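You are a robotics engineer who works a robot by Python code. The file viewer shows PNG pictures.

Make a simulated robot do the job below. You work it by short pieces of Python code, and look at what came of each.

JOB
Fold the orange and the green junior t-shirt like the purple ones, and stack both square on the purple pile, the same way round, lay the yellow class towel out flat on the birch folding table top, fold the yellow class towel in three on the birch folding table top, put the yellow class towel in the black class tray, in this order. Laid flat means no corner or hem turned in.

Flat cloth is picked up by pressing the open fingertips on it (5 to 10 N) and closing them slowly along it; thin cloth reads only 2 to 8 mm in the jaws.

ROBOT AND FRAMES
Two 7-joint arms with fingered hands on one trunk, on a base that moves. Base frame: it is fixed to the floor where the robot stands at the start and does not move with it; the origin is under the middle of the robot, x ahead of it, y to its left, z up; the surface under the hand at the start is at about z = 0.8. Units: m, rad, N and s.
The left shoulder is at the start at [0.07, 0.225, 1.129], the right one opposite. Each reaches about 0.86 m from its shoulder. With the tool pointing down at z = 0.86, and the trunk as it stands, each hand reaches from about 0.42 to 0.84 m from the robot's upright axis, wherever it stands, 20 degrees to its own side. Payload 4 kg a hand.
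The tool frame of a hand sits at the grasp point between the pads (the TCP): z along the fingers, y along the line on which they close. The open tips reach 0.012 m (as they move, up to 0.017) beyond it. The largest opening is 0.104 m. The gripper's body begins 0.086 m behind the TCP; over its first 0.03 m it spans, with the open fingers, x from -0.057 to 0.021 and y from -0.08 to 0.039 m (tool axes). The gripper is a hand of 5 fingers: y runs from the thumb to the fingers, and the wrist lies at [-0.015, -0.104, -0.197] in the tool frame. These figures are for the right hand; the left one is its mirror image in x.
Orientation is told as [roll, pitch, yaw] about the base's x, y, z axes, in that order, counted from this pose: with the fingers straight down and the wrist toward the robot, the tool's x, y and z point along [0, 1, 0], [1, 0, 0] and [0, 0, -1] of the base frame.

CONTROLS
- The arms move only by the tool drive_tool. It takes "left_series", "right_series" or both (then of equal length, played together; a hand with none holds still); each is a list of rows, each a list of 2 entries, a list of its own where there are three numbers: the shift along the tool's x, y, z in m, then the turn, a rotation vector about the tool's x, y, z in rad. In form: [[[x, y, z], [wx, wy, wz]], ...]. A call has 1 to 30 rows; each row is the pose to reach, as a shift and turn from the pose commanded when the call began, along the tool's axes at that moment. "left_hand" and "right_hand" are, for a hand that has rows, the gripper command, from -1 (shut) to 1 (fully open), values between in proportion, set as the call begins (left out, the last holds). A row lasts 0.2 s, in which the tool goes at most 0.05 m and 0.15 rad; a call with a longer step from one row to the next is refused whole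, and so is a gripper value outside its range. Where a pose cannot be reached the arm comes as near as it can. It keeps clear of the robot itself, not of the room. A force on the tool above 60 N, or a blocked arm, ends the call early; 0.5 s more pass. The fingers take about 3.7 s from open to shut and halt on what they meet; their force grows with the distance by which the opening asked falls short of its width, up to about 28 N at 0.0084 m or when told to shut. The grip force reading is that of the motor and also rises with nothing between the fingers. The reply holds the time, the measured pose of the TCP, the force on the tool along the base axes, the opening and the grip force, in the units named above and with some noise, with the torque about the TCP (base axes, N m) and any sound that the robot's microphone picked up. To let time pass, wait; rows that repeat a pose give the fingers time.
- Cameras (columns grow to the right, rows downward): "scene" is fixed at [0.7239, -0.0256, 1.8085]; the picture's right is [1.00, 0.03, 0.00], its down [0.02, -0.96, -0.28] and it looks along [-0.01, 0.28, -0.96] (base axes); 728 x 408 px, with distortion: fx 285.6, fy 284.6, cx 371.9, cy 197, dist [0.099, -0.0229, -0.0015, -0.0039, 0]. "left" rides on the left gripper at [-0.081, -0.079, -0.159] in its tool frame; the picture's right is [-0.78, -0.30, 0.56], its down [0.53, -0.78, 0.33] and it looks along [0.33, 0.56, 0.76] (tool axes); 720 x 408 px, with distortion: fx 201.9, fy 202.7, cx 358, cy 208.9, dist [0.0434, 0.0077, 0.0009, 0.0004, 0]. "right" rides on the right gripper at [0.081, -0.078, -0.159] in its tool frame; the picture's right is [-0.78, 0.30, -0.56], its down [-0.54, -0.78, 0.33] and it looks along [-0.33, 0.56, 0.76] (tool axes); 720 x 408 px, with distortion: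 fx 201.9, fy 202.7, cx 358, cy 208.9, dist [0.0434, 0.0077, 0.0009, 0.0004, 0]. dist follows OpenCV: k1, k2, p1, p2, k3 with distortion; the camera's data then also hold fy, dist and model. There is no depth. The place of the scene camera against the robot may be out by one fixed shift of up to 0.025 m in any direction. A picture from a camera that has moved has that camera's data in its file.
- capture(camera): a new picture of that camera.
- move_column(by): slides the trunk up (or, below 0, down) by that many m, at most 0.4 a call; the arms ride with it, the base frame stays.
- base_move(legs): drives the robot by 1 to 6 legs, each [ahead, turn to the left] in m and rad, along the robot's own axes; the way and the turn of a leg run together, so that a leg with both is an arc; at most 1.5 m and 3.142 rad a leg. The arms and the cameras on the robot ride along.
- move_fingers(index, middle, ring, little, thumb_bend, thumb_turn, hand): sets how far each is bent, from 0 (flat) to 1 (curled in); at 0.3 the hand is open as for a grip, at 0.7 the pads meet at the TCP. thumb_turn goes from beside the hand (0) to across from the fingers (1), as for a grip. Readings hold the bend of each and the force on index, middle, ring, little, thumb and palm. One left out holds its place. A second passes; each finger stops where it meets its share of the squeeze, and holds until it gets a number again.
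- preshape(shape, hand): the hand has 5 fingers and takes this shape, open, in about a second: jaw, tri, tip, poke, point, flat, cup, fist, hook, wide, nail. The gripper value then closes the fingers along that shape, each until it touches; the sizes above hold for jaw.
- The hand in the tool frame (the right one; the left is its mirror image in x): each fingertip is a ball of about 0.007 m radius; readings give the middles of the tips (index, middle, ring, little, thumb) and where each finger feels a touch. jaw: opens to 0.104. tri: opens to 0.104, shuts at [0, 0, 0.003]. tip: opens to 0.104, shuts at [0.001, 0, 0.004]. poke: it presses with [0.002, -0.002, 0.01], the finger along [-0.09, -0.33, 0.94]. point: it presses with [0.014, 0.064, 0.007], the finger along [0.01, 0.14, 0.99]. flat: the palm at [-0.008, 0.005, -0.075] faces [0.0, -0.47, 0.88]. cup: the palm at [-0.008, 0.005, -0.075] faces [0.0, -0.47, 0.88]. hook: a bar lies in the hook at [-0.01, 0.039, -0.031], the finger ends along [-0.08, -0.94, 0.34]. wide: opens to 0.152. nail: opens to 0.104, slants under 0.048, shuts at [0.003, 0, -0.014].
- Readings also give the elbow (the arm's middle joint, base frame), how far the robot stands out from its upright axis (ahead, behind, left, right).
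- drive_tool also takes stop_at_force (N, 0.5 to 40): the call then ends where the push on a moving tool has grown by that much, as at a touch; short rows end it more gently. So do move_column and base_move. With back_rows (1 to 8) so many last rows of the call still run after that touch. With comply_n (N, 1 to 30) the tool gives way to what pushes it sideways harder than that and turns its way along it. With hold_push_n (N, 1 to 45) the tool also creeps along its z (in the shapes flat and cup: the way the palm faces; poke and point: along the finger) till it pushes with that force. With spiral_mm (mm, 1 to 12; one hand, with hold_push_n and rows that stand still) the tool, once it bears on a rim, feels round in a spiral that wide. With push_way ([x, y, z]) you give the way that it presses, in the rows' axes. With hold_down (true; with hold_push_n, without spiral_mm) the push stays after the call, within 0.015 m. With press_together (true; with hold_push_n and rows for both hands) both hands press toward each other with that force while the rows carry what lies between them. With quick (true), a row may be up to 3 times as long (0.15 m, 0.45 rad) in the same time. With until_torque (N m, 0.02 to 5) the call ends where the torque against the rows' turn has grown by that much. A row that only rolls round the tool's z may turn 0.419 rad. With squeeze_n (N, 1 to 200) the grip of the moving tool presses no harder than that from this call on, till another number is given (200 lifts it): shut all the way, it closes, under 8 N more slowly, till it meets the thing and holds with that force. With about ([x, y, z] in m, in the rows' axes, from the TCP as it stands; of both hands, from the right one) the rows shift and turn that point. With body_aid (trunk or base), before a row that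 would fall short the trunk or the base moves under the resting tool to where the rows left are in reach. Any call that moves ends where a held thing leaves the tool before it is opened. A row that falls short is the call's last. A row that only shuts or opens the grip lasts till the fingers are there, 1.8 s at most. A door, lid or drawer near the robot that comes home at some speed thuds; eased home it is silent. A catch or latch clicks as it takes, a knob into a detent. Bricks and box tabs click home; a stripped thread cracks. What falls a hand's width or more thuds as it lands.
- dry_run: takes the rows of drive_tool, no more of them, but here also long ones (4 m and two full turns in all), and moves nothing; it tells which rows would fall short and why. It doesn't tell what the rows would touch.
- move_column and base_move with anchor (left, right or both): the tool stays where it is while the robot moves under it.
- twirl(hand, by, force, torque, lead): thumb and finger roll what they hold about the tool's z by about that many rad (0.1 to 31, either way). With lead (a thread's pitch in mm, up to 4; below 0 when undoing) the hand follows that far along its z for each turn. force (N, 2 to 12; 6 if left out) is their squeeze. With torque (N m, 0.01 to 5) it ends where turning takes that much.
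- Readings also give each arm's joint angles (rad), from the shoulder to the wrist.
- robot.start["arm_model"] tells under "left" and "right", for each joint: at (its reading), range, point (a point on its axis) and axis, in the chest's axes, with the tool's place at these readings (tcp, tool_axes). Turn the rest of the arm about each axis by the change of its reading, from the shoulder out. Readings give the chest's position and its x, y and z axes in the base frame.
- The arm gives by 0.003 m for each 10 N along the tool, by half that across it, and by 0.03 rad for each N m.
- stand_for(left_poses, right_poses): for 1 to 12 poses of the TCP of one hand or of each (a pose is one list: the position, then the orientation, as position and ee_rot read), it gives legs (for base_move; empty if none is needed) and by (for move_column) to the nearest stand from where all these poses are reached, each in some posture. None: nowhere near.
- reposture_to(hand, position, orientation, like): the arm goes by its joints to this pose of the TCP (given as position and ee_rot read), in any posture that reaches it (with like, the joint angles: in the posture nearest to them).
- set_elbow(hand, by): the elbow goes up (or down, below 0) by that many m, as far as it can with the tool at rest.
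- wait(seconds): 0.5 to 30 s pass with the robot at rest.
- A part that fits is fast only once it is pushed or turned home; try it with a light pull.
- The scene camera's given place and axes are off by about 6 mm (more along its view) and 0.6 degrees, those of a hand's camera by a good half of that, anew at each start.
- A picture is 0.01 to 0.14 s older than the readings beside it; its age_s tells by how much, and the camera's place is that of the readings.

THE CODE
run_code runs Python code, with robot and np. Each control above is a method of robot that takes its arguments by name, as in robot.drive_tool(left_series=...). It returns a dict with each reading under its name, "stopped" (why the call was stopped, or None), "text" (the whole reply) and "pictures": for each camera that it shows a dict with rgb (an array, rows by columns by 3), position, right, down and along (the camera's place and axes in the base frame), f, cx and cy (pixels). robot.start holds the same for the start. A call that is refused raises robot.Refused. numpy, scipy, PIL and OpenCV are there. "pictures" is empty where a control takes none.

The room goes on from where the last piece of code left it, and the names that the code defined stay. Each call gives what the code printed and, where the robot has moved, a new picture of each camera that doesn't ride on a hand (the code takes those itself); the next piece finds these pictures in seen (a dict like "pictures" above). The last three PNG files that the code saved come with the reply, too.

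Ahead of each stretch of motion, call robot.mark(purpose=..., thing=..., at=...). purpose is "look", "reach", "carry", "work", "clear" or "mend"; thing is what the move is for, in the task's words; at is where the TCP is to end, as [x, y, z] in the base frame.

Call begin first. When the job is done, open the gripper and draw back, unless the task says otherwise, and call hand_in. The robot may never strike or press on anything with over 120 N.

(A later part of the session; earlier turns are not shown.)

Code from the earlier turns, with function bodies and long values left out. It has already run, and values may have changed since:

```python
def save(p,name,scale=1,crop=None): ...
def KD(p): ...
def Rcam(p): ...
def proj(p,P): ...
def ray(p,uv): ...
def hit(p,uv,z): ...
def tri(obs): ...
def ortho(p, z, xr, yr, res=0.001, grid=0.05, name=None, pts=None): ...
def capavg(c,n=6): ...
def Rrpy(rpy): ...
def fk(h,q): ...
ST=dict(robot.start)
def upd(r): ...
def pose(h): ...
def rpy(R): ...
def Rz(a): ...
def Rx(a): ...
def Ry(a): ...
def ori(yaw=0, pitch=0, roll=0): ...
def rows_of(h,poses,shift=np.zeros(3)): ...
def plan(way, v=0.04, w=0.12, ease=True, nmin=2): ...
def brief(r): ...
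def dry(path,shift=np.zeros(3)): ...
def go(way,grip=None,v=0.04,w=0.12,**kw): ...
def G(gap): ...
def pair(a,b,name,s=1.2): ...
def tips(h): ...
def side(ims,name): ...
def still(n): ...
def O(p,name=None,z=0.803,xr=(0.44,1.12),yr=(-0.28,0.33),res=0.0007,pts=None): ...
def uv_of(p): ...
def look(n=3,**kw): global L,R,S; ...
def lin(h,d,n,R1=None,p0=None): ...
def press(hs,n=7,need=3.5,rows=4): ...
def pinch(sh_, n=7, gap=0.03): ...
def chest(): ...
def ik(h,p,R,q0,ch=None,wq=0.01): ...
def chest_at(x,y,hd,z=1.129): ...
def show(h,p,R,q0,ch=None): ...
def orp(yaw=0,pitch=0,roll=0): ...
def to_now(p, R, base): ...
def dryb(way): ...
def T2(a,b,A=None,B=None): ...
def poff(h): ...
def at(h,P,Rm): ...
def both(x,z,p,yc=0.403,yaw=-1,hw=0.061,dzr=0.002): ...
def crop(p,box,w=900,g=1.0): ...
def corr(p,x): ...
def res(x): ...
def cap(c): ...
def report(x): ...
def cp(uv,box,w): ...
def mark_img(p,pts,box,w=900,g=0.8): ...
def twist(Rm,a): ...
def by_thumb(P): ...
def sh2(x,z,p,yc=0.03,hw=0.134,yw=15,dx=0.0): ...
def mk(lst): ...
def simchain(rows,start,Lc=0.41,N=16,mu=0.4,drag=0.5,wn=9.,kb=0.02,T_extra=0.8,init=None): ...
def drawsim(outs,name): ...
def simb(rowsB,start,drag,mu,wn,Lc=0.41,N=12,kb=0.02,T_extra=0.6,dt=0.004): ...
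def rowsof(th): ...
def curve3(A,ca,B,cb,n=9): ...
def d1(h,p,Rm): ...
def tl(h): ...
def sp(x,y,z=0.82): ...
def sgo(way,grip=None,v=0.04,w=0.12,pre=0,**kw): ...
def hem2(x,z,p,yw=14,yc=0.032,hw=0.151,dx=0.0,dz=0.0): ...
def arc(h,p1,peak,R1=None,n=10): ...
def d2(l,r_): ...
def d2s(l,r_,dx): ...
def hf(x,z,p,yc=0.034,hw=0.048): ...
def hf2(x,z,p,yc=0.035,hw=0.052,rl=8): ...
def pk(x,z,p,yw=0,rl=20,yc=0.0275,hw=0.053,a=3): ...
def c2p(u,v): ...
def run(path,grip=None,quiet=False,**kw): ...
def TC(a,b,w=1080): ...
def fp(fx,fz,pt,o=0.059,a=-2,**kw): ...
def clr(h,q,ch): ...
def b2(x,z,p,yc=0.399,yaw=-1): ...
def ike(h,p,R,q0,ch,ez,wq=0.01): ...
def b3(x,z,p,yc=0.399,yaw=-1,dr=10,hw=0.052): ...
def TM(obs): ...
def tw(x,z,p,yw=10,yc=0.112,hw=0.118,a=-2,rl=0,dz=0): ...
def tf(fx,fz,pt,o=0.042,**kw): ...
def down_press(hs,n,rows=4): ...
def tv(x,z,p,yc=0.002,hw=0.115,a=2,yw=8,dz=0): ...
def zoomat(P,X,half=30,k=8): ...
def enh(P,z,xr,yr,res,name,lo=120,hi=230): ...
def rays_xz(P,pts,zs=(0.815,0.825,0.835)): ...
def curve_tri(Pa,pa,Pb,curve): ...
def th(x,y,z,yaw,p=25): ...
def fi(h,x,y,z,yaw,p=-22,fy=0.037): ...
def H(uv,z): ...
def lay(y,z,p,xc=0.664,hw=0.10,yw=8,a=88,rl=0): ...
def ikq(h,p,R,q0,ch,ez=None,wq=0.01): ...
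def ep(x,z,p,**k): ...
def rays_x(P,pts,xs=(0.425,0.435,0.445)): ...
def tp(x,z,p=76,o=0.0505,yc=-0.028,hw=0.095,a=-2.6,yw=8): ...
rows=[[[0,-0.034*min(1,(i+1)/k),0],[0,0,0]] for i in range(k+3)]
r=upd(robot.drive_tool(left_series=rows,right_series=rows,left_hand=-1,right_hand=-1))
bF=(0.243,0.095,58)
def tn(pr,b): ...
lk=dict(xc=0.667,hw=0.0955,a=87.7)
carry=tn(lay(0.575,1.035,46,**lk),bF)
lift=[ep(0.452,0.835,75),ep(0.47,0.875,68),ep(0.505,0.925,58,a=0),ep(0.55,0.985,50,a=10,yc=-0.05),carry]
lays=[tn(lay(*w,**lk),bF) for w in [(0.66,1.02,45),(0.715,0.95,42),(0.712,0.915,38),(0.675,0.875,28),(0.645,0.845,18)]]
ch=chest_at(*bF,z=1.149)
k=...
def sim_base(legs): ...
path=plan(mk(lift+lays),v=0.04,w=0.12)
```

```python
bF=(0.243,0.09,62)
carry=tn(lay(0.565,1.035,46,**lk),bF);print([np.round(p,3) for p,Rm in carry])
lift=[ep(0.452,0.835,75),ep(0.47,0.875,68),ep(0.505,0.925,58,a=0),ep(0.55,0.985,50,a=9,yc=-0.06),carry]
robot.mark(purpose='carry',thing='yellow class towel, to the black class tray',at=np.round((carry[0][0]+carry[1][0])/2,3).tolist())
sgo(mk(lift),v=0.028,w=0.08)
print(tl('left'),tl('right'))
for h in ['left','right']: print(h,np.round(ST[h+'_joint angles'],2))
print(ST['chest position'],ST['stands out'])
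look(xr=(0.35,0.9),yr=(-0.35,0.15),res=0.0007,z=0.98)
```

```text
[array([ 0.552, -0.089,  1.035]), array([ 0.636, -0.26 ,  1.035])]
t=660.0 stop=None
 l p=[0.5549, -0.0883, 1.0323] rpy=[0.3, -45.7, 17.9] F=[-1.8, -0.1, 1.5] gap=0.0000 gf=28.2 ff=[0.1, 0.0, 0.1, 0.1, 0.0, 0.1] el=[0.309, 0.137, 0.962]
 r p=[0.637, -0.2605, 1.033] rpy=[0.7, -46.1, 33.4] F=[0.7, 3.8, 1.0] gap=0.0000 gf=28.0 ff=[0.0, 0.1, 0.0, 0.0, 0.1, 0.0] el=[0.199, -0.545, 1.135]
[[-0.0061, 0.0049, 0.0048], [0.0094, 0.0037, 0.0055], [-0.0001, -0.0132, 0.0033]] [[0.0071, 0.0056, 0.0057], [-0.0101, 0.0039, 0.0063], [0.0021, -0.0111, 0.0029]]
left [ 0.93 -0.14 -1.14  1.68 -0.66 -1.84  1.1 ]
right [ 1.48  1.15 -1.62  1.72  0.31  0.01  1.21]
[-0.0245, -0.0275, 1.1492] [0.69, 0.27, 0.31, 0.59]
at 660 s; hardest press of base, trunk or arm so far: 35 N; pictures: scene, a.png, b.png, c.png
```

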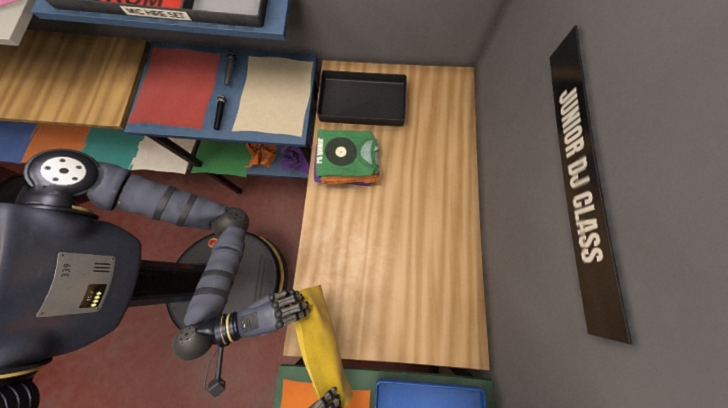

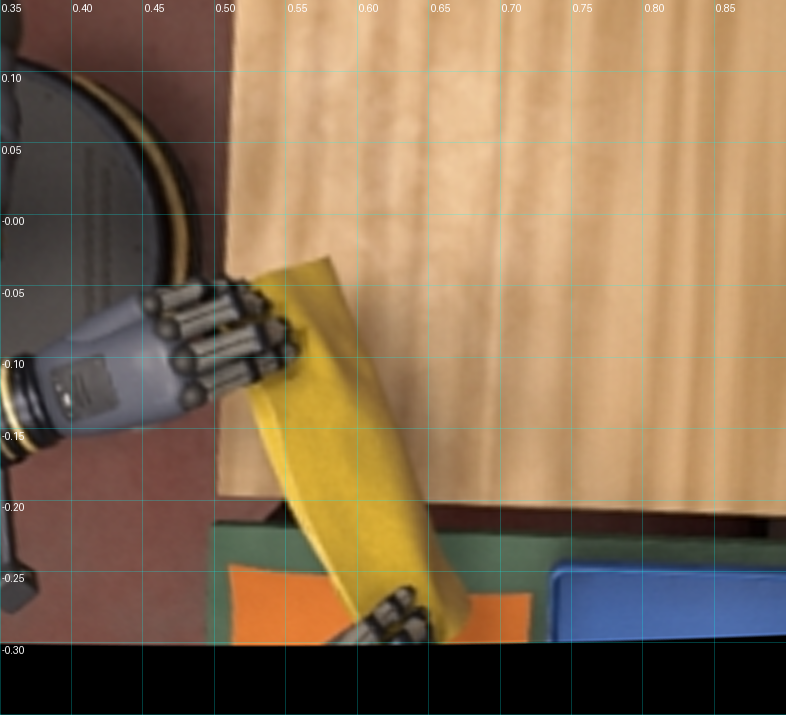

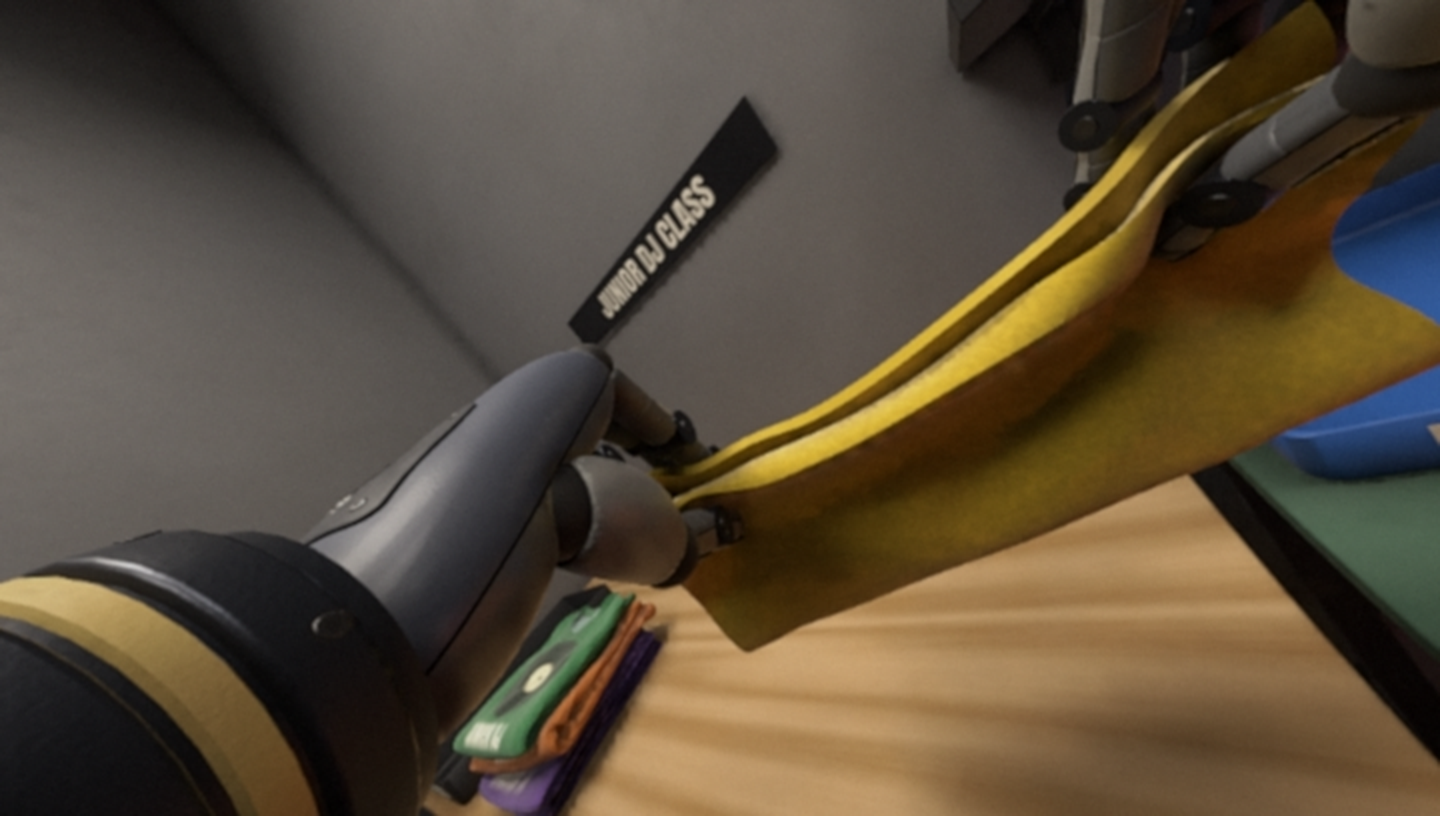

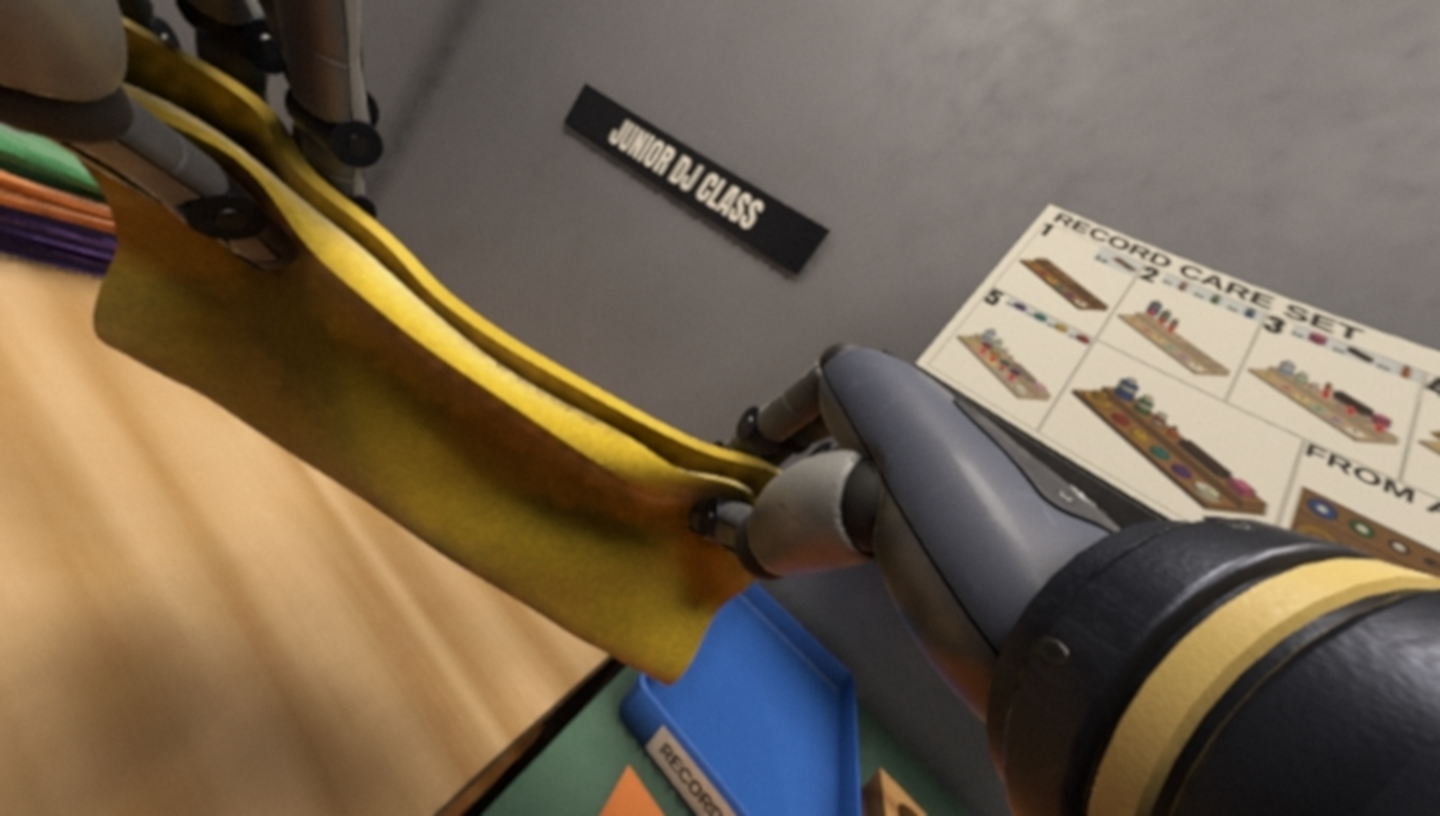

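```python
t=np.radians(62)-ST['robot x, y, heading'][2]
best=min(((np.hypot(*(np.array(sim_base([[a,0],[b,t]])[:2])-[0.243,0.09])),a,b) for a in np.arange(0,0.12,0.005) for b in np.arange(0.18,0.33,0.005)))
print(best,sim_base([[best[1],0],[best[2],t]]))
robot.mark(purpose='carry',thing='yellow class towel, to the black class tray',at=[0.667,0.565,1.035])
r=upd(robot.base_move(legs=[[float(best[1]),0],[float(best[2]),float(t)]]));brief(r);print(ST['robot x, y, heading'],ST['chest position'])
print(tl('left'),tl('right'));print(clr('left',np.array(ST['left_joint angles']),chest()))
look(xr=(0.35,0.95),yr=(0.3,0.95),res=0.0008,z=0.85)
```

```text
(np.float64(0.0022360679774997916), np.float64(0.065), np.float64(0.24500000000000005)) (np.float64(0.241), np.float64(0.091), np.float64(62.0))
t=664.4 stop=None
 l p=[0.5826, 0.5663, 1.0316] rpy=[0.5, -45.8, 78.6] F=[-1.1, 0.4, 0.9] gap=0.0000 gf=27.9 ff=[0.1, 0.0, 0.1, 0.0, 0.0, 0.0] el=[0.266, 0.463, 0.962]
 r p=[0.7729, 0.5518, 1.032] rpy=[0.4, -46.0, 94.1] F=[-3.2, 1.2, 1.8] gap=0.0000 gf=27.5 ff=[0.0, 0.0, 0.0, 0.0, 0.1, 0.0] el=[0.803, 0.031, 1.135]
[0.2419, 0.0933, 1.056] [0.2429, 0.093, 1.1492]
[[-0.0051, 0.0043, 0.0049], [0.0106, 0.0048, 0.0057], [0.0022, -0.0132, 0.0027]] [[0.0071, 0.0056, 0.0057], [-0.0102, 0.0033, 0.0051], [0.0033, -0.0123, 0.003]]
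{'shelf': 0.128, 'cart': 0.112, 'pile': 0.15}
at 665 s; hardest press of base, trunk or arm so far: 35 N; pictures: scene, a.png, b.png, c.png
```

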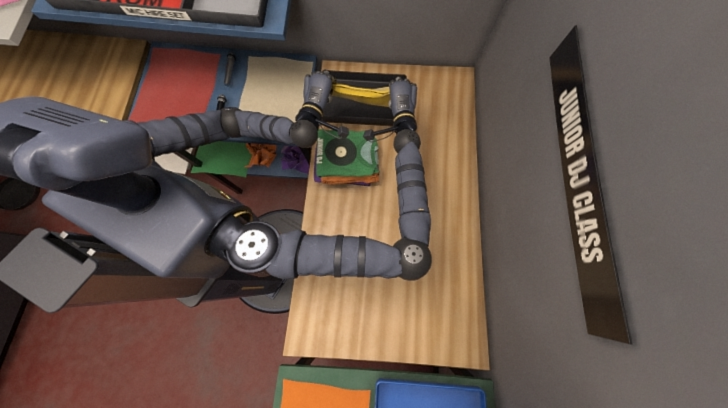

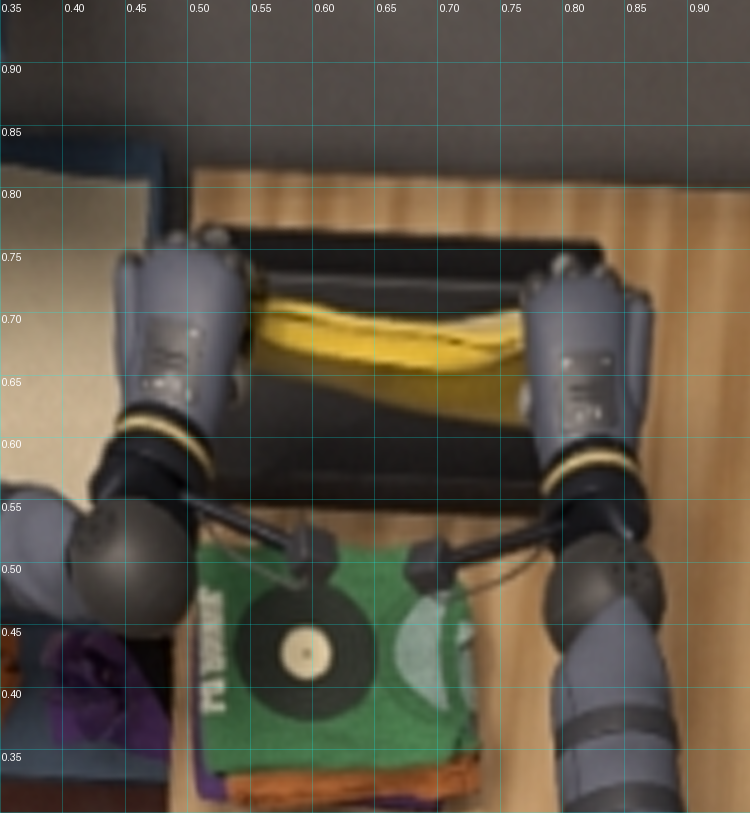

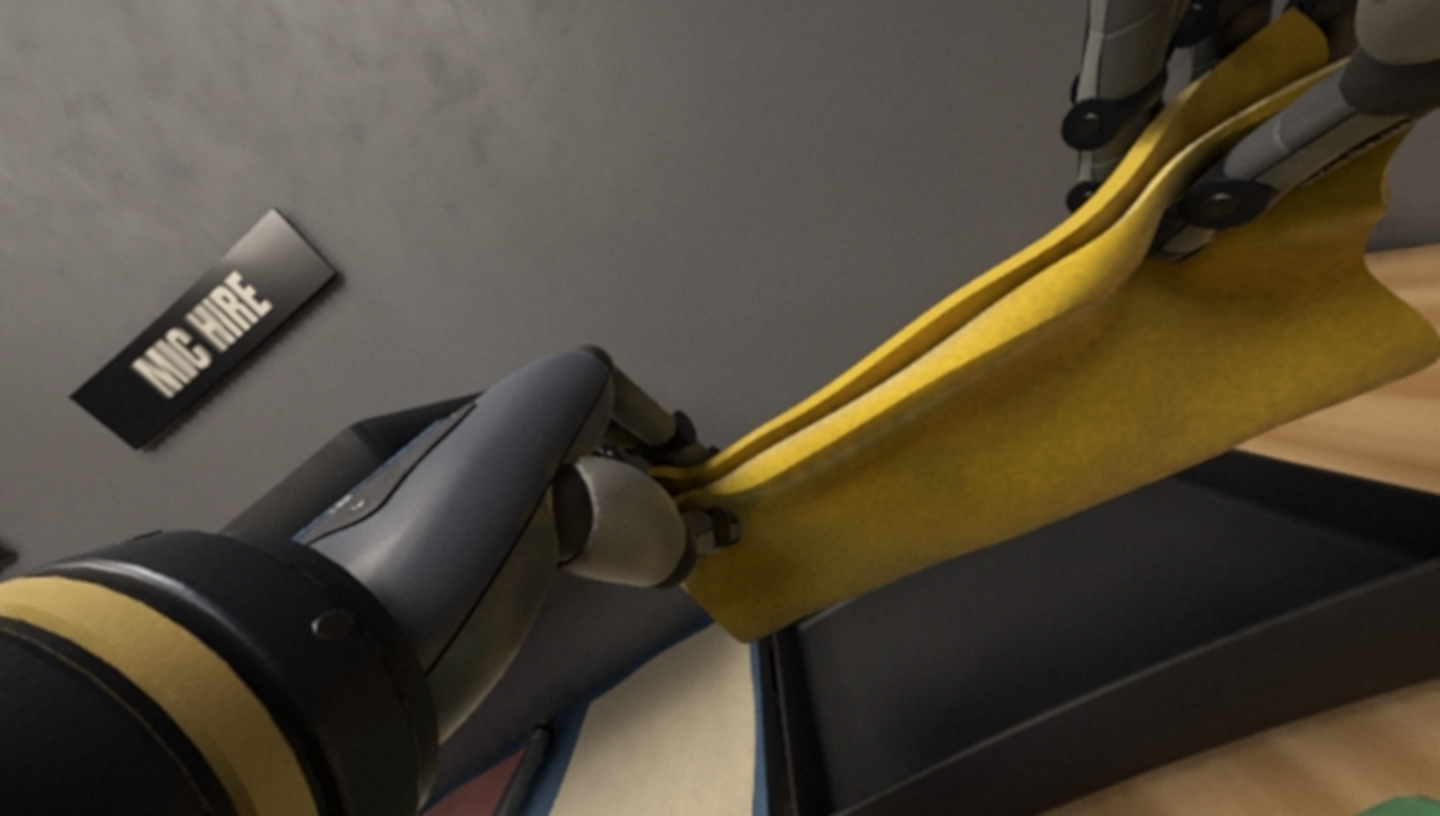

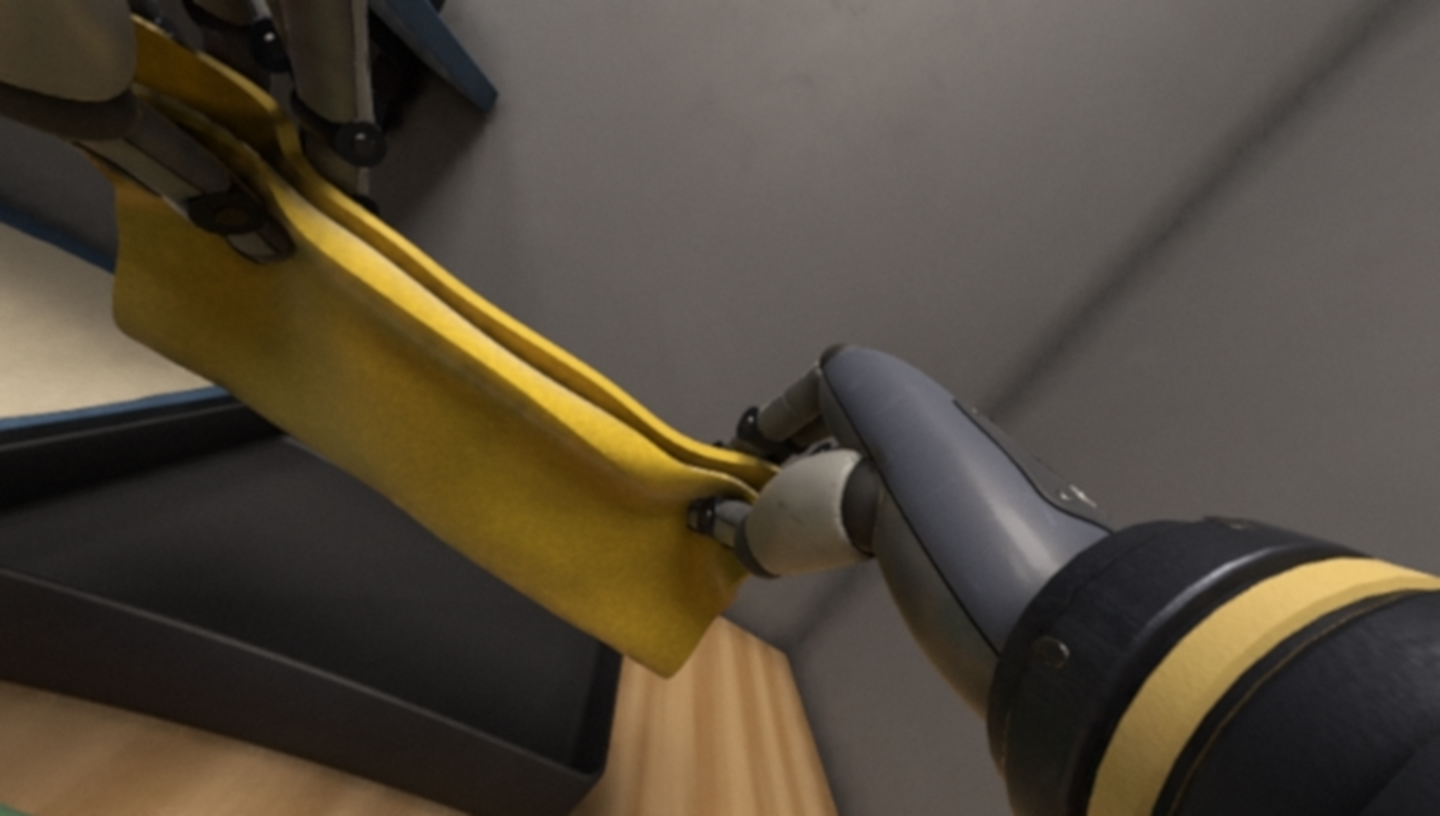

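```python
L=capavg('left',8);R=capavg('right',8)
crop(L,(340,190,720,408),1400,0.5).save('a.png');crop(R,(0,170,380,408),1400,0.5).save('b.png')
print('towel bottom corners');TM([(L,(748,641)),(R,(118,326))]);TM([(L,(1439,355)),(R,(668,679))])
print(L['position'],R['position'])
```

```text
towel bottom corners
[0.5431 0.5812 0.954 ] [[0.1, 0.3], [0.6, -0.2]]
[0.8131 0.5518 0.9356] [[2.5, 1.2], [0.5, -1.2]]
[0.63002098 0.38854742 1.08704279] [0.70163945 0.37673557 1.08725315]
at 665 s; hardest press of base, trunk or arm so far: 35 N; pictures: a.png, b.png
```

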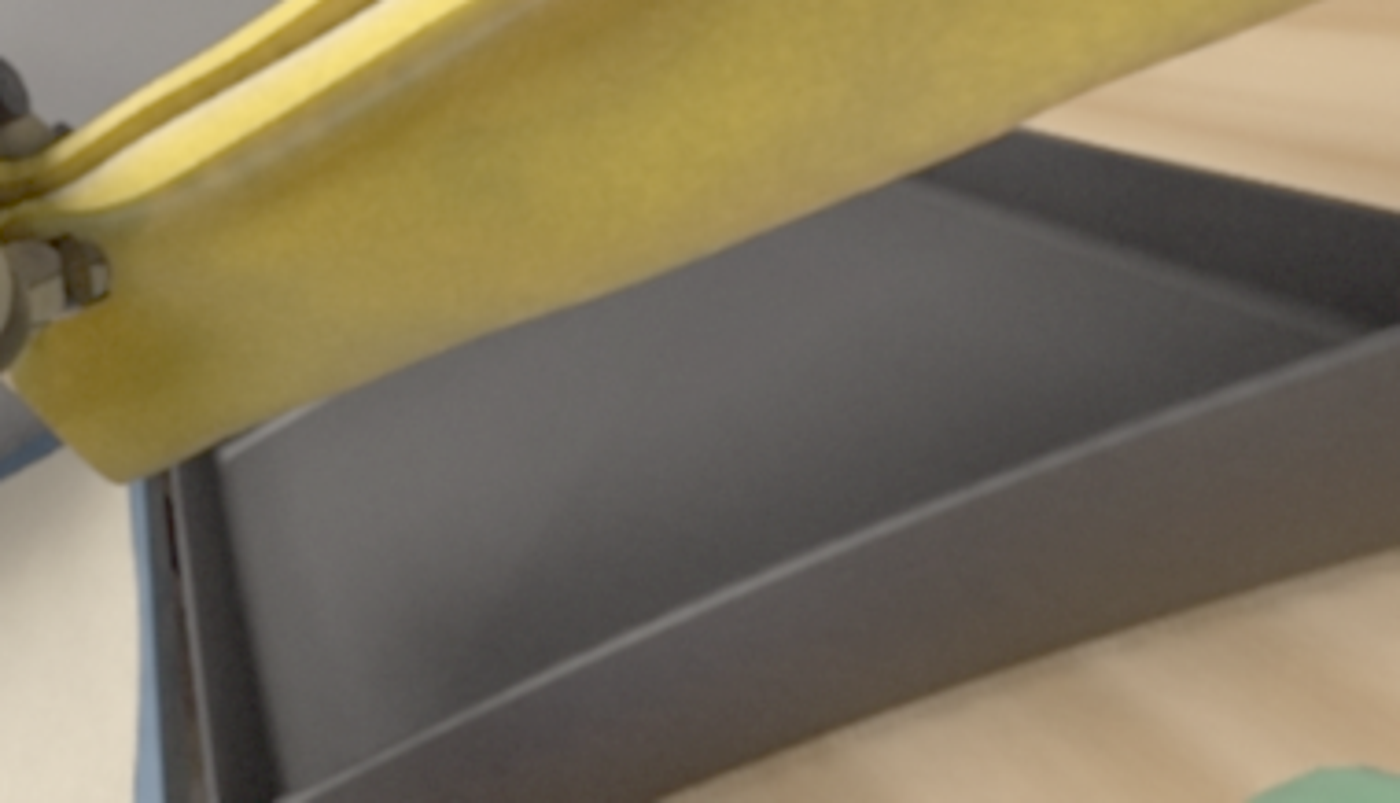

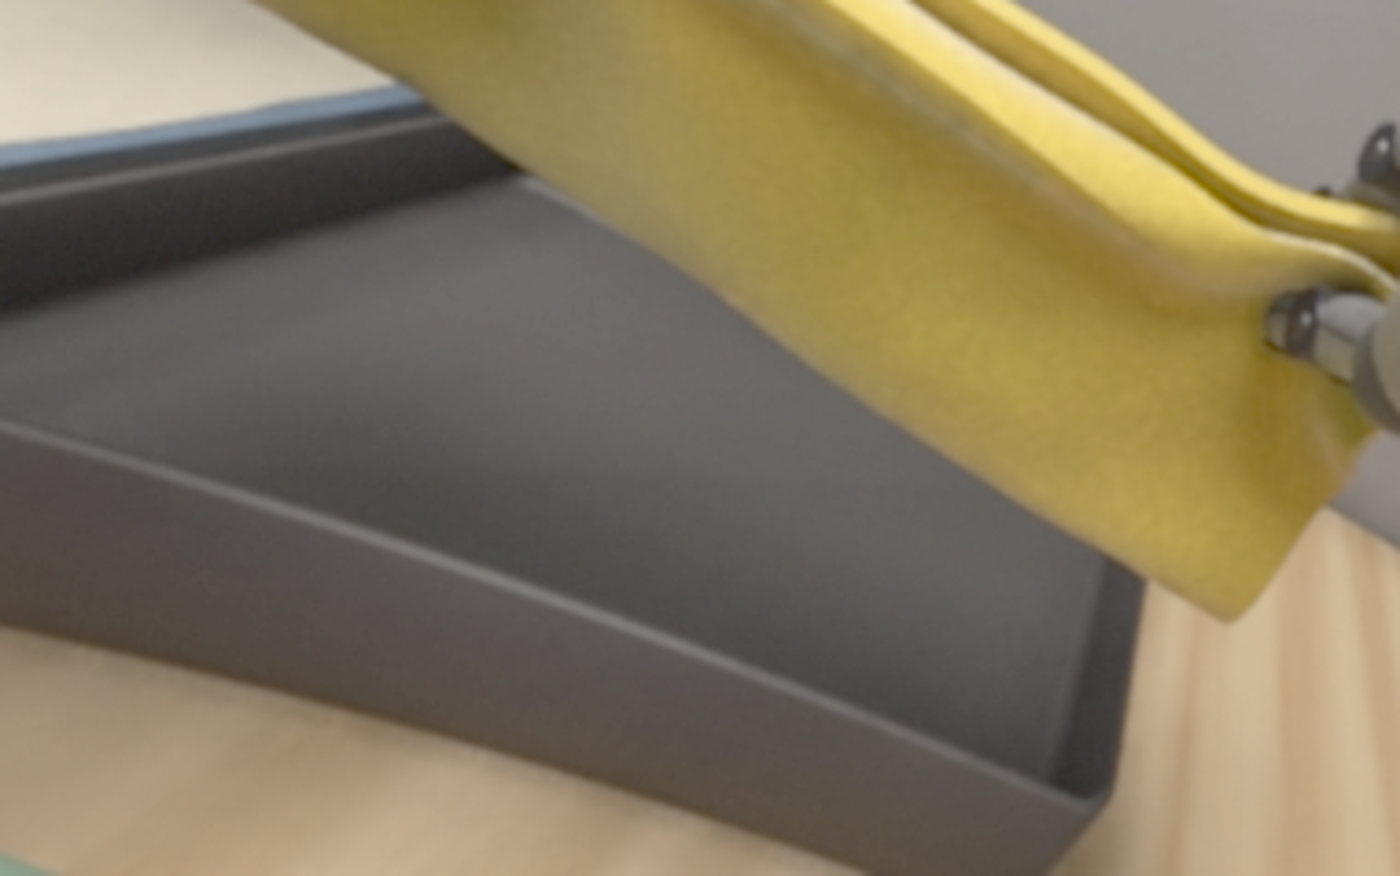

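```python
bl=(340,190,720,408);br=(0,170,380,408)
def HH(P,b,pts,zs):
    for uv in pts: print(uv,[np.round(hit(P,cp(uv,b,1400),z)[0,:2],3).tolist() for z in zs])
zs=(0.845,0.855,0.865)
print('left rim');HH(L,bl,[(172,490),(208,790)],zs);HH(R,br,[(5,203),(430,122)],zs)
print('right rim');HH(L,bl,[(1020,130),(1395,210)],zs);HH(R,br,[(1143,585),(1112,780)],zs)
print('near rim');HH(L,bl,[(290,797),(900,522),(1395,330)],zs);HH(R,br,[(5,424),(500,582),(1080,800)],zs)
zs=(0.805,)
print('floor left');HH(L,bl,[(225,460),(285,785)],zs);HH(R,br,[(515,177),(5,315)],zs)
print('floor right');HH(L,bl,[(910,185),(1345,332)],zs);HH(R,br,[(1102,565),(1052,775)],zs)
print('floor far');HH(L,bl,[(300,413)],zs);HH(R,br,[(600,225)],zs)
print('outer bottom');HH(L,bl,[(680,797),(1395,550)],(0.801,));HH(R,br,[(5,625),(860,870)],(0.801,))
```

```text
left rim
(172, 490) [[0.498, 0.717], [0.503, 0.703], [0.509, 0.69]]
(208, 790) [[0.495, 0.592], [0.5, 0.584], [0.506, 0.576]]
(5, 203) [[0.499, 0.625], [0.507, 0.615], [0.516, 0.605]]
(430, 122) [[0.501, 0.72], [0.509, 0.706], [0.517, 0.692]]
right rim
(1020, 130) [[0.833, 0.656], [0.825, 0.645], [0.816, 0.634]]
(1395, 210) [[0.832, 0.59], [0.824, 0.582], [0.815, 0.574]]
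(1143, 585) [[0.831, 0.653], [0.826, 0.641], [0.82, 0.63]]
(1112, 780) [[0.829, 0.576], [0.824, 0.568], [0.818, 0.559]]
near rim
(290, 797) [[0.522, 0.58], [0.527, 0.572], [0.531, 0.564]]
(900, 522) [[0.702, 0.571], [0.699, 0.564], [0.696, 0.556]]
(1395, 330) [[0.8, 0.569], [0.793, 0.562], [0.786, 0.554]]
(5, 424) [[0.557, 0.575], [0.563, 0.567], [0.569, 0.559]]
(500, 582) [[0.649, 0.571], [0.651, 0.563], [0.653, 0.555]]
(1080, 800) [[0.819, 0.567], [0.814, 0.559], [0.809, 0.551]]
floor left
(225, 460) [[0.512, 0.768]]
(285, 785) [[0.504, 0.615]]
(515, 177) [[0.508, 0.767]]
(5, 315) [[0.503, 0.634]]
floor right
(910, 185) [[0.828, 0.701]]
(1345, 332) [[0.823, 0.602]]
(1102, 565) [[0.828, 0.699]]
(1052, 775) [[0.825, 0.603]]
floor far
(300, 413) [[0.563, 0.768]]
(600, 225) [[0.547, 0.761]]
outer bottom
(680, 797) [[0.616, 0.571]]
(1395, 550) [[0.775, 0.566]]
(5, 625) [[0.577, 0.572]]
(860, 870) [[0.773, 0.565]]
at 665 s; hardest press of base, trunk or arm so far: 35 N; pictures: none, as the robot has not moved
```

```python
def ly(y,z,p): return lay(y,z,p,xc=0.6655+(y-0.65)*0.04,hw=0.0955,a=87.7)
w1=[ly(0.64,1.02,46),ly(0.70,0.99,46),ly(0.722,0.945,45)]
w2=[ly(0.72,0.908,42),ly(0.696,0.881,35),ly(0.667,0.855,27),ly(0.648,0.84,22)]
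print(dry(plan(mk(w1+w2),v=0.025,w=0.08)))
robot.mark(purpose='carry',thing='yellow class towel, into the black class tray',at=[0.666,0.648,0.84])
sgo(mk(w1[:2]),v=0.025,w=0.08)
c=clr('left',np.array(ST['left_joint angles']),chest());print(c,np.round(ST['right_joint angles'],2),ST['chest position'])
if c['shelf']>0.09:
    sgo(mk(w1[2:]),v=0.02,w=0.08);print(clr('left',np.array(ST['left_joint angles']),chest()))
print(tl('left'),tl('right'))
look(xr=(0.35,0.95),yr=(0.3,0.95),res=0.0008,z=0.85)
```

```text
every row is in reach
left fingertips at the last pose, as now bent (base frame): [[0.577, 0.655, 0.838], [0.561, 0.659, 0.837], [0.542, 0.656, 0.841], [0.527, 0.655, 0.852], [0.566, 0.641, 0.833]]
right fingertips at the last pose, as now bent (base frame): [[0.753, 0.65, 0.838], [0.77, 0.649, 0.837], [0.789, 0.647, 0.84], [0.804, 0.645, 0.852], [0.759, 0.634, 0.833]]
t=667.7 stop=None
 l p=[0.5725, 0.7029, 0.9904] rpy=[-0.1, -46.0, 79.5] F=[1.0, -0.5, 2.2] gap=0.0000 gf=27.9 ff=[0.0, 0.0, 0.0, 0.0, 0.0, 0.0] el=[0.216, 0.516, 0.983]
 r p=[0.7629, 0.6962, 0.9898] rpy=[-0.2, -45.9, 95.7] F=[-3.1, 1.1, 1.0] gap=0.0000 gf=28.1 ff=[0.0, 0.1, 0.0, 0.0, 0.2, 0.0] el=[0.771, 0.179, 1.106]
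{'shelf': 0.107, 'cart': 0.133, 'pile': 0.15} [ 1.41  0.69 -1.6   1.17  0.3   0.13  1.18] [0.2429, 0.0927, 1.1488]
t=669.2 stop=None
 l p=[0.5728, 0.7255, 0.9457] rpy=[-0.3, -45.1, 80.1] F=[-0.4, -0.2, 1.2] gap=0.0000 gf=27.8 ff=[0.0, 0.0, 0.0, 0.0, 0.1, 0.0] el=[0.212, 0.509, 0.971]
 r p=[0.7636, 0.7175, 0.9454] rpy=[0.0, -45.0, 95.6] F=[-2.3, 1.7, 2.5] gap=0.0000 gf=27.9 ff=[0.0, 0.0, 0.0, 0.0, 0.0, 0.0] el=[0.752, 0.208, 1.081]
{'shelf': 0.138, 'cart': 0.121, 'pile': 0.114}
[[-0.0051, 0.0043, 0.0049], [0.0106, 0.0048, 0.0057], [0.0022, -0.0132, 0.0027]] [[0.0071, 0.0056, 0.0057], [-0.0102, 0.0033, 0.0051], [0.0033, -0.0123, 0.003]]
at 669 s; hardest press of base, trunk or arm so far: 35 N; pictures: scene, a.png, b.png, c.png
```

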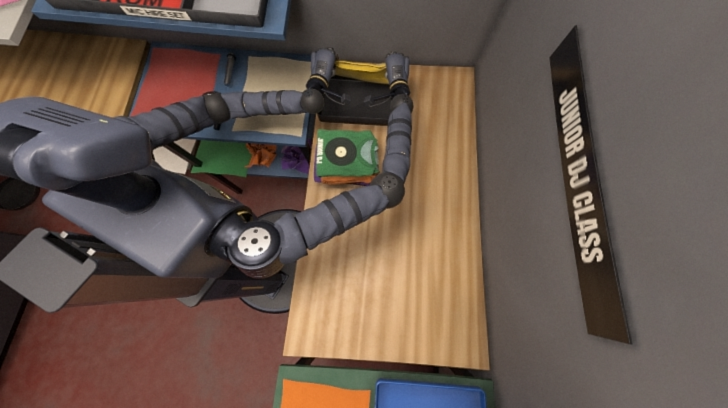

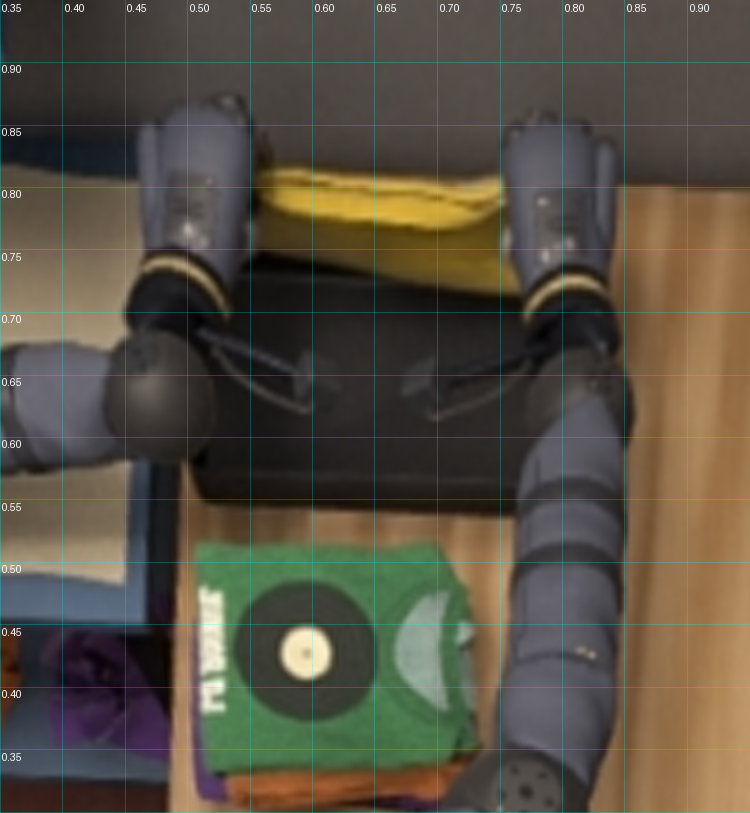

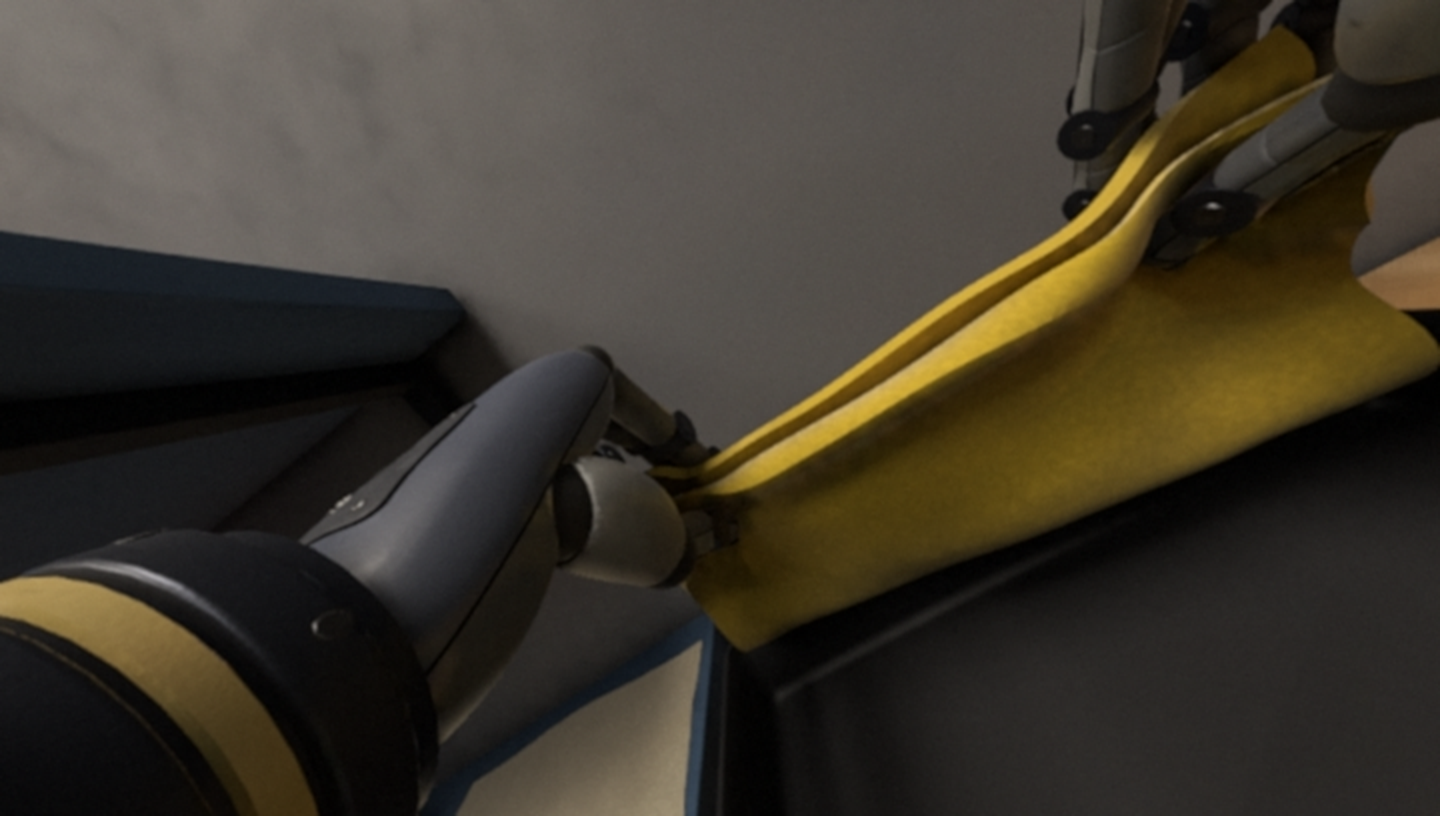

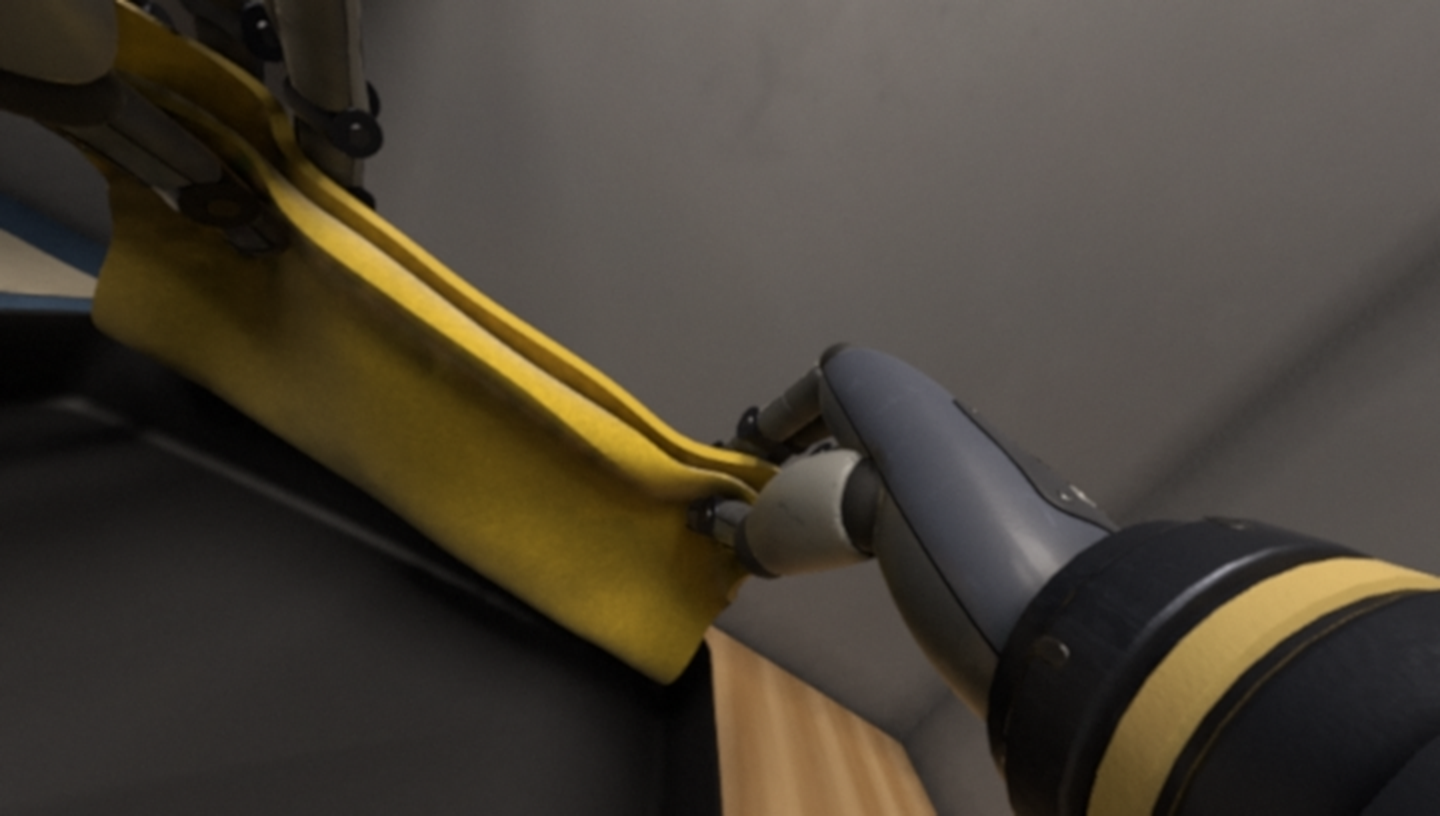

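```python
w2=[ly(0.717,0.92,44),ly(0.712,0.897,41),ly(0.692,0.875,35),ly(0.667,0.853,27),ly(0.650,0.841,22)]
sgo(mk(w2),v=0.016,w=0.06)
print(clr('left',np.array(ST['left_joint angles']),chest()));print(tl('left'),tl('right'))
for h in ['left','right']: print(h,np.round(tips(h),4).tolist())
look(xr=(0.4,0.95),yr=(0.3,0.85),res=0.0007,z=0.82)
```

```text
t=671.9 stop=None
 l p=[0.5693, 0.654, 0.8407] rpy=[0.5, -22.0, 79.3] F=[0.4, 2.5, 1.4] gap=0.0000 gf=28.3 ff=[0.1, 0.1, 0.0, 0.0, 0.1, 0.1] el=[0.218, 0.477, 0.937]
 r p=[0.7616, 0.6466, 0.8407] rpy=[0.1, -21.9, 95.9] F=[-3.1, 1.3, 2.1] gap=0.0000 gf=28.5 ff=[0.0, 0.0, 0.0, 0.1, 0.0, 0.0] el=[0.757, 0.212, 1.141]
{'shelf': 0.178, 'cart': 0.087, 'pile': 0.056}
[[-0.0051, 0.0043, 0.0049], [0.0106, 0.0048, 0.0057], [0.0025, -0.0137, 0.0041]] [[0.0071, 0.0056, 0.0057], [-0.0102, 0.0033, 0.0051], [0.0033, -0.0123, 0.003]]
left [[0.5754, 0.6588, 0.8377], [0.5601, 0.6624, 0.8373], [0.5416, 0.6584, 0.8413], [0.5266, 0.658, 0.8522], [0.5647, 0.6435, 0.8318]]
right [[0.7538, 0.6531, 0.8375], [0.7712, 0.6526, 0.8372], [0.7899, 0.6506, 0.84], [0.8044, 0.6479, 0.8519], [0.7594, 0.636, 0.8333]]
at 672 s; hardest press of base, trunk or arm so far: 35 N; pictures: scene, a.png, b.png, c.png
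```

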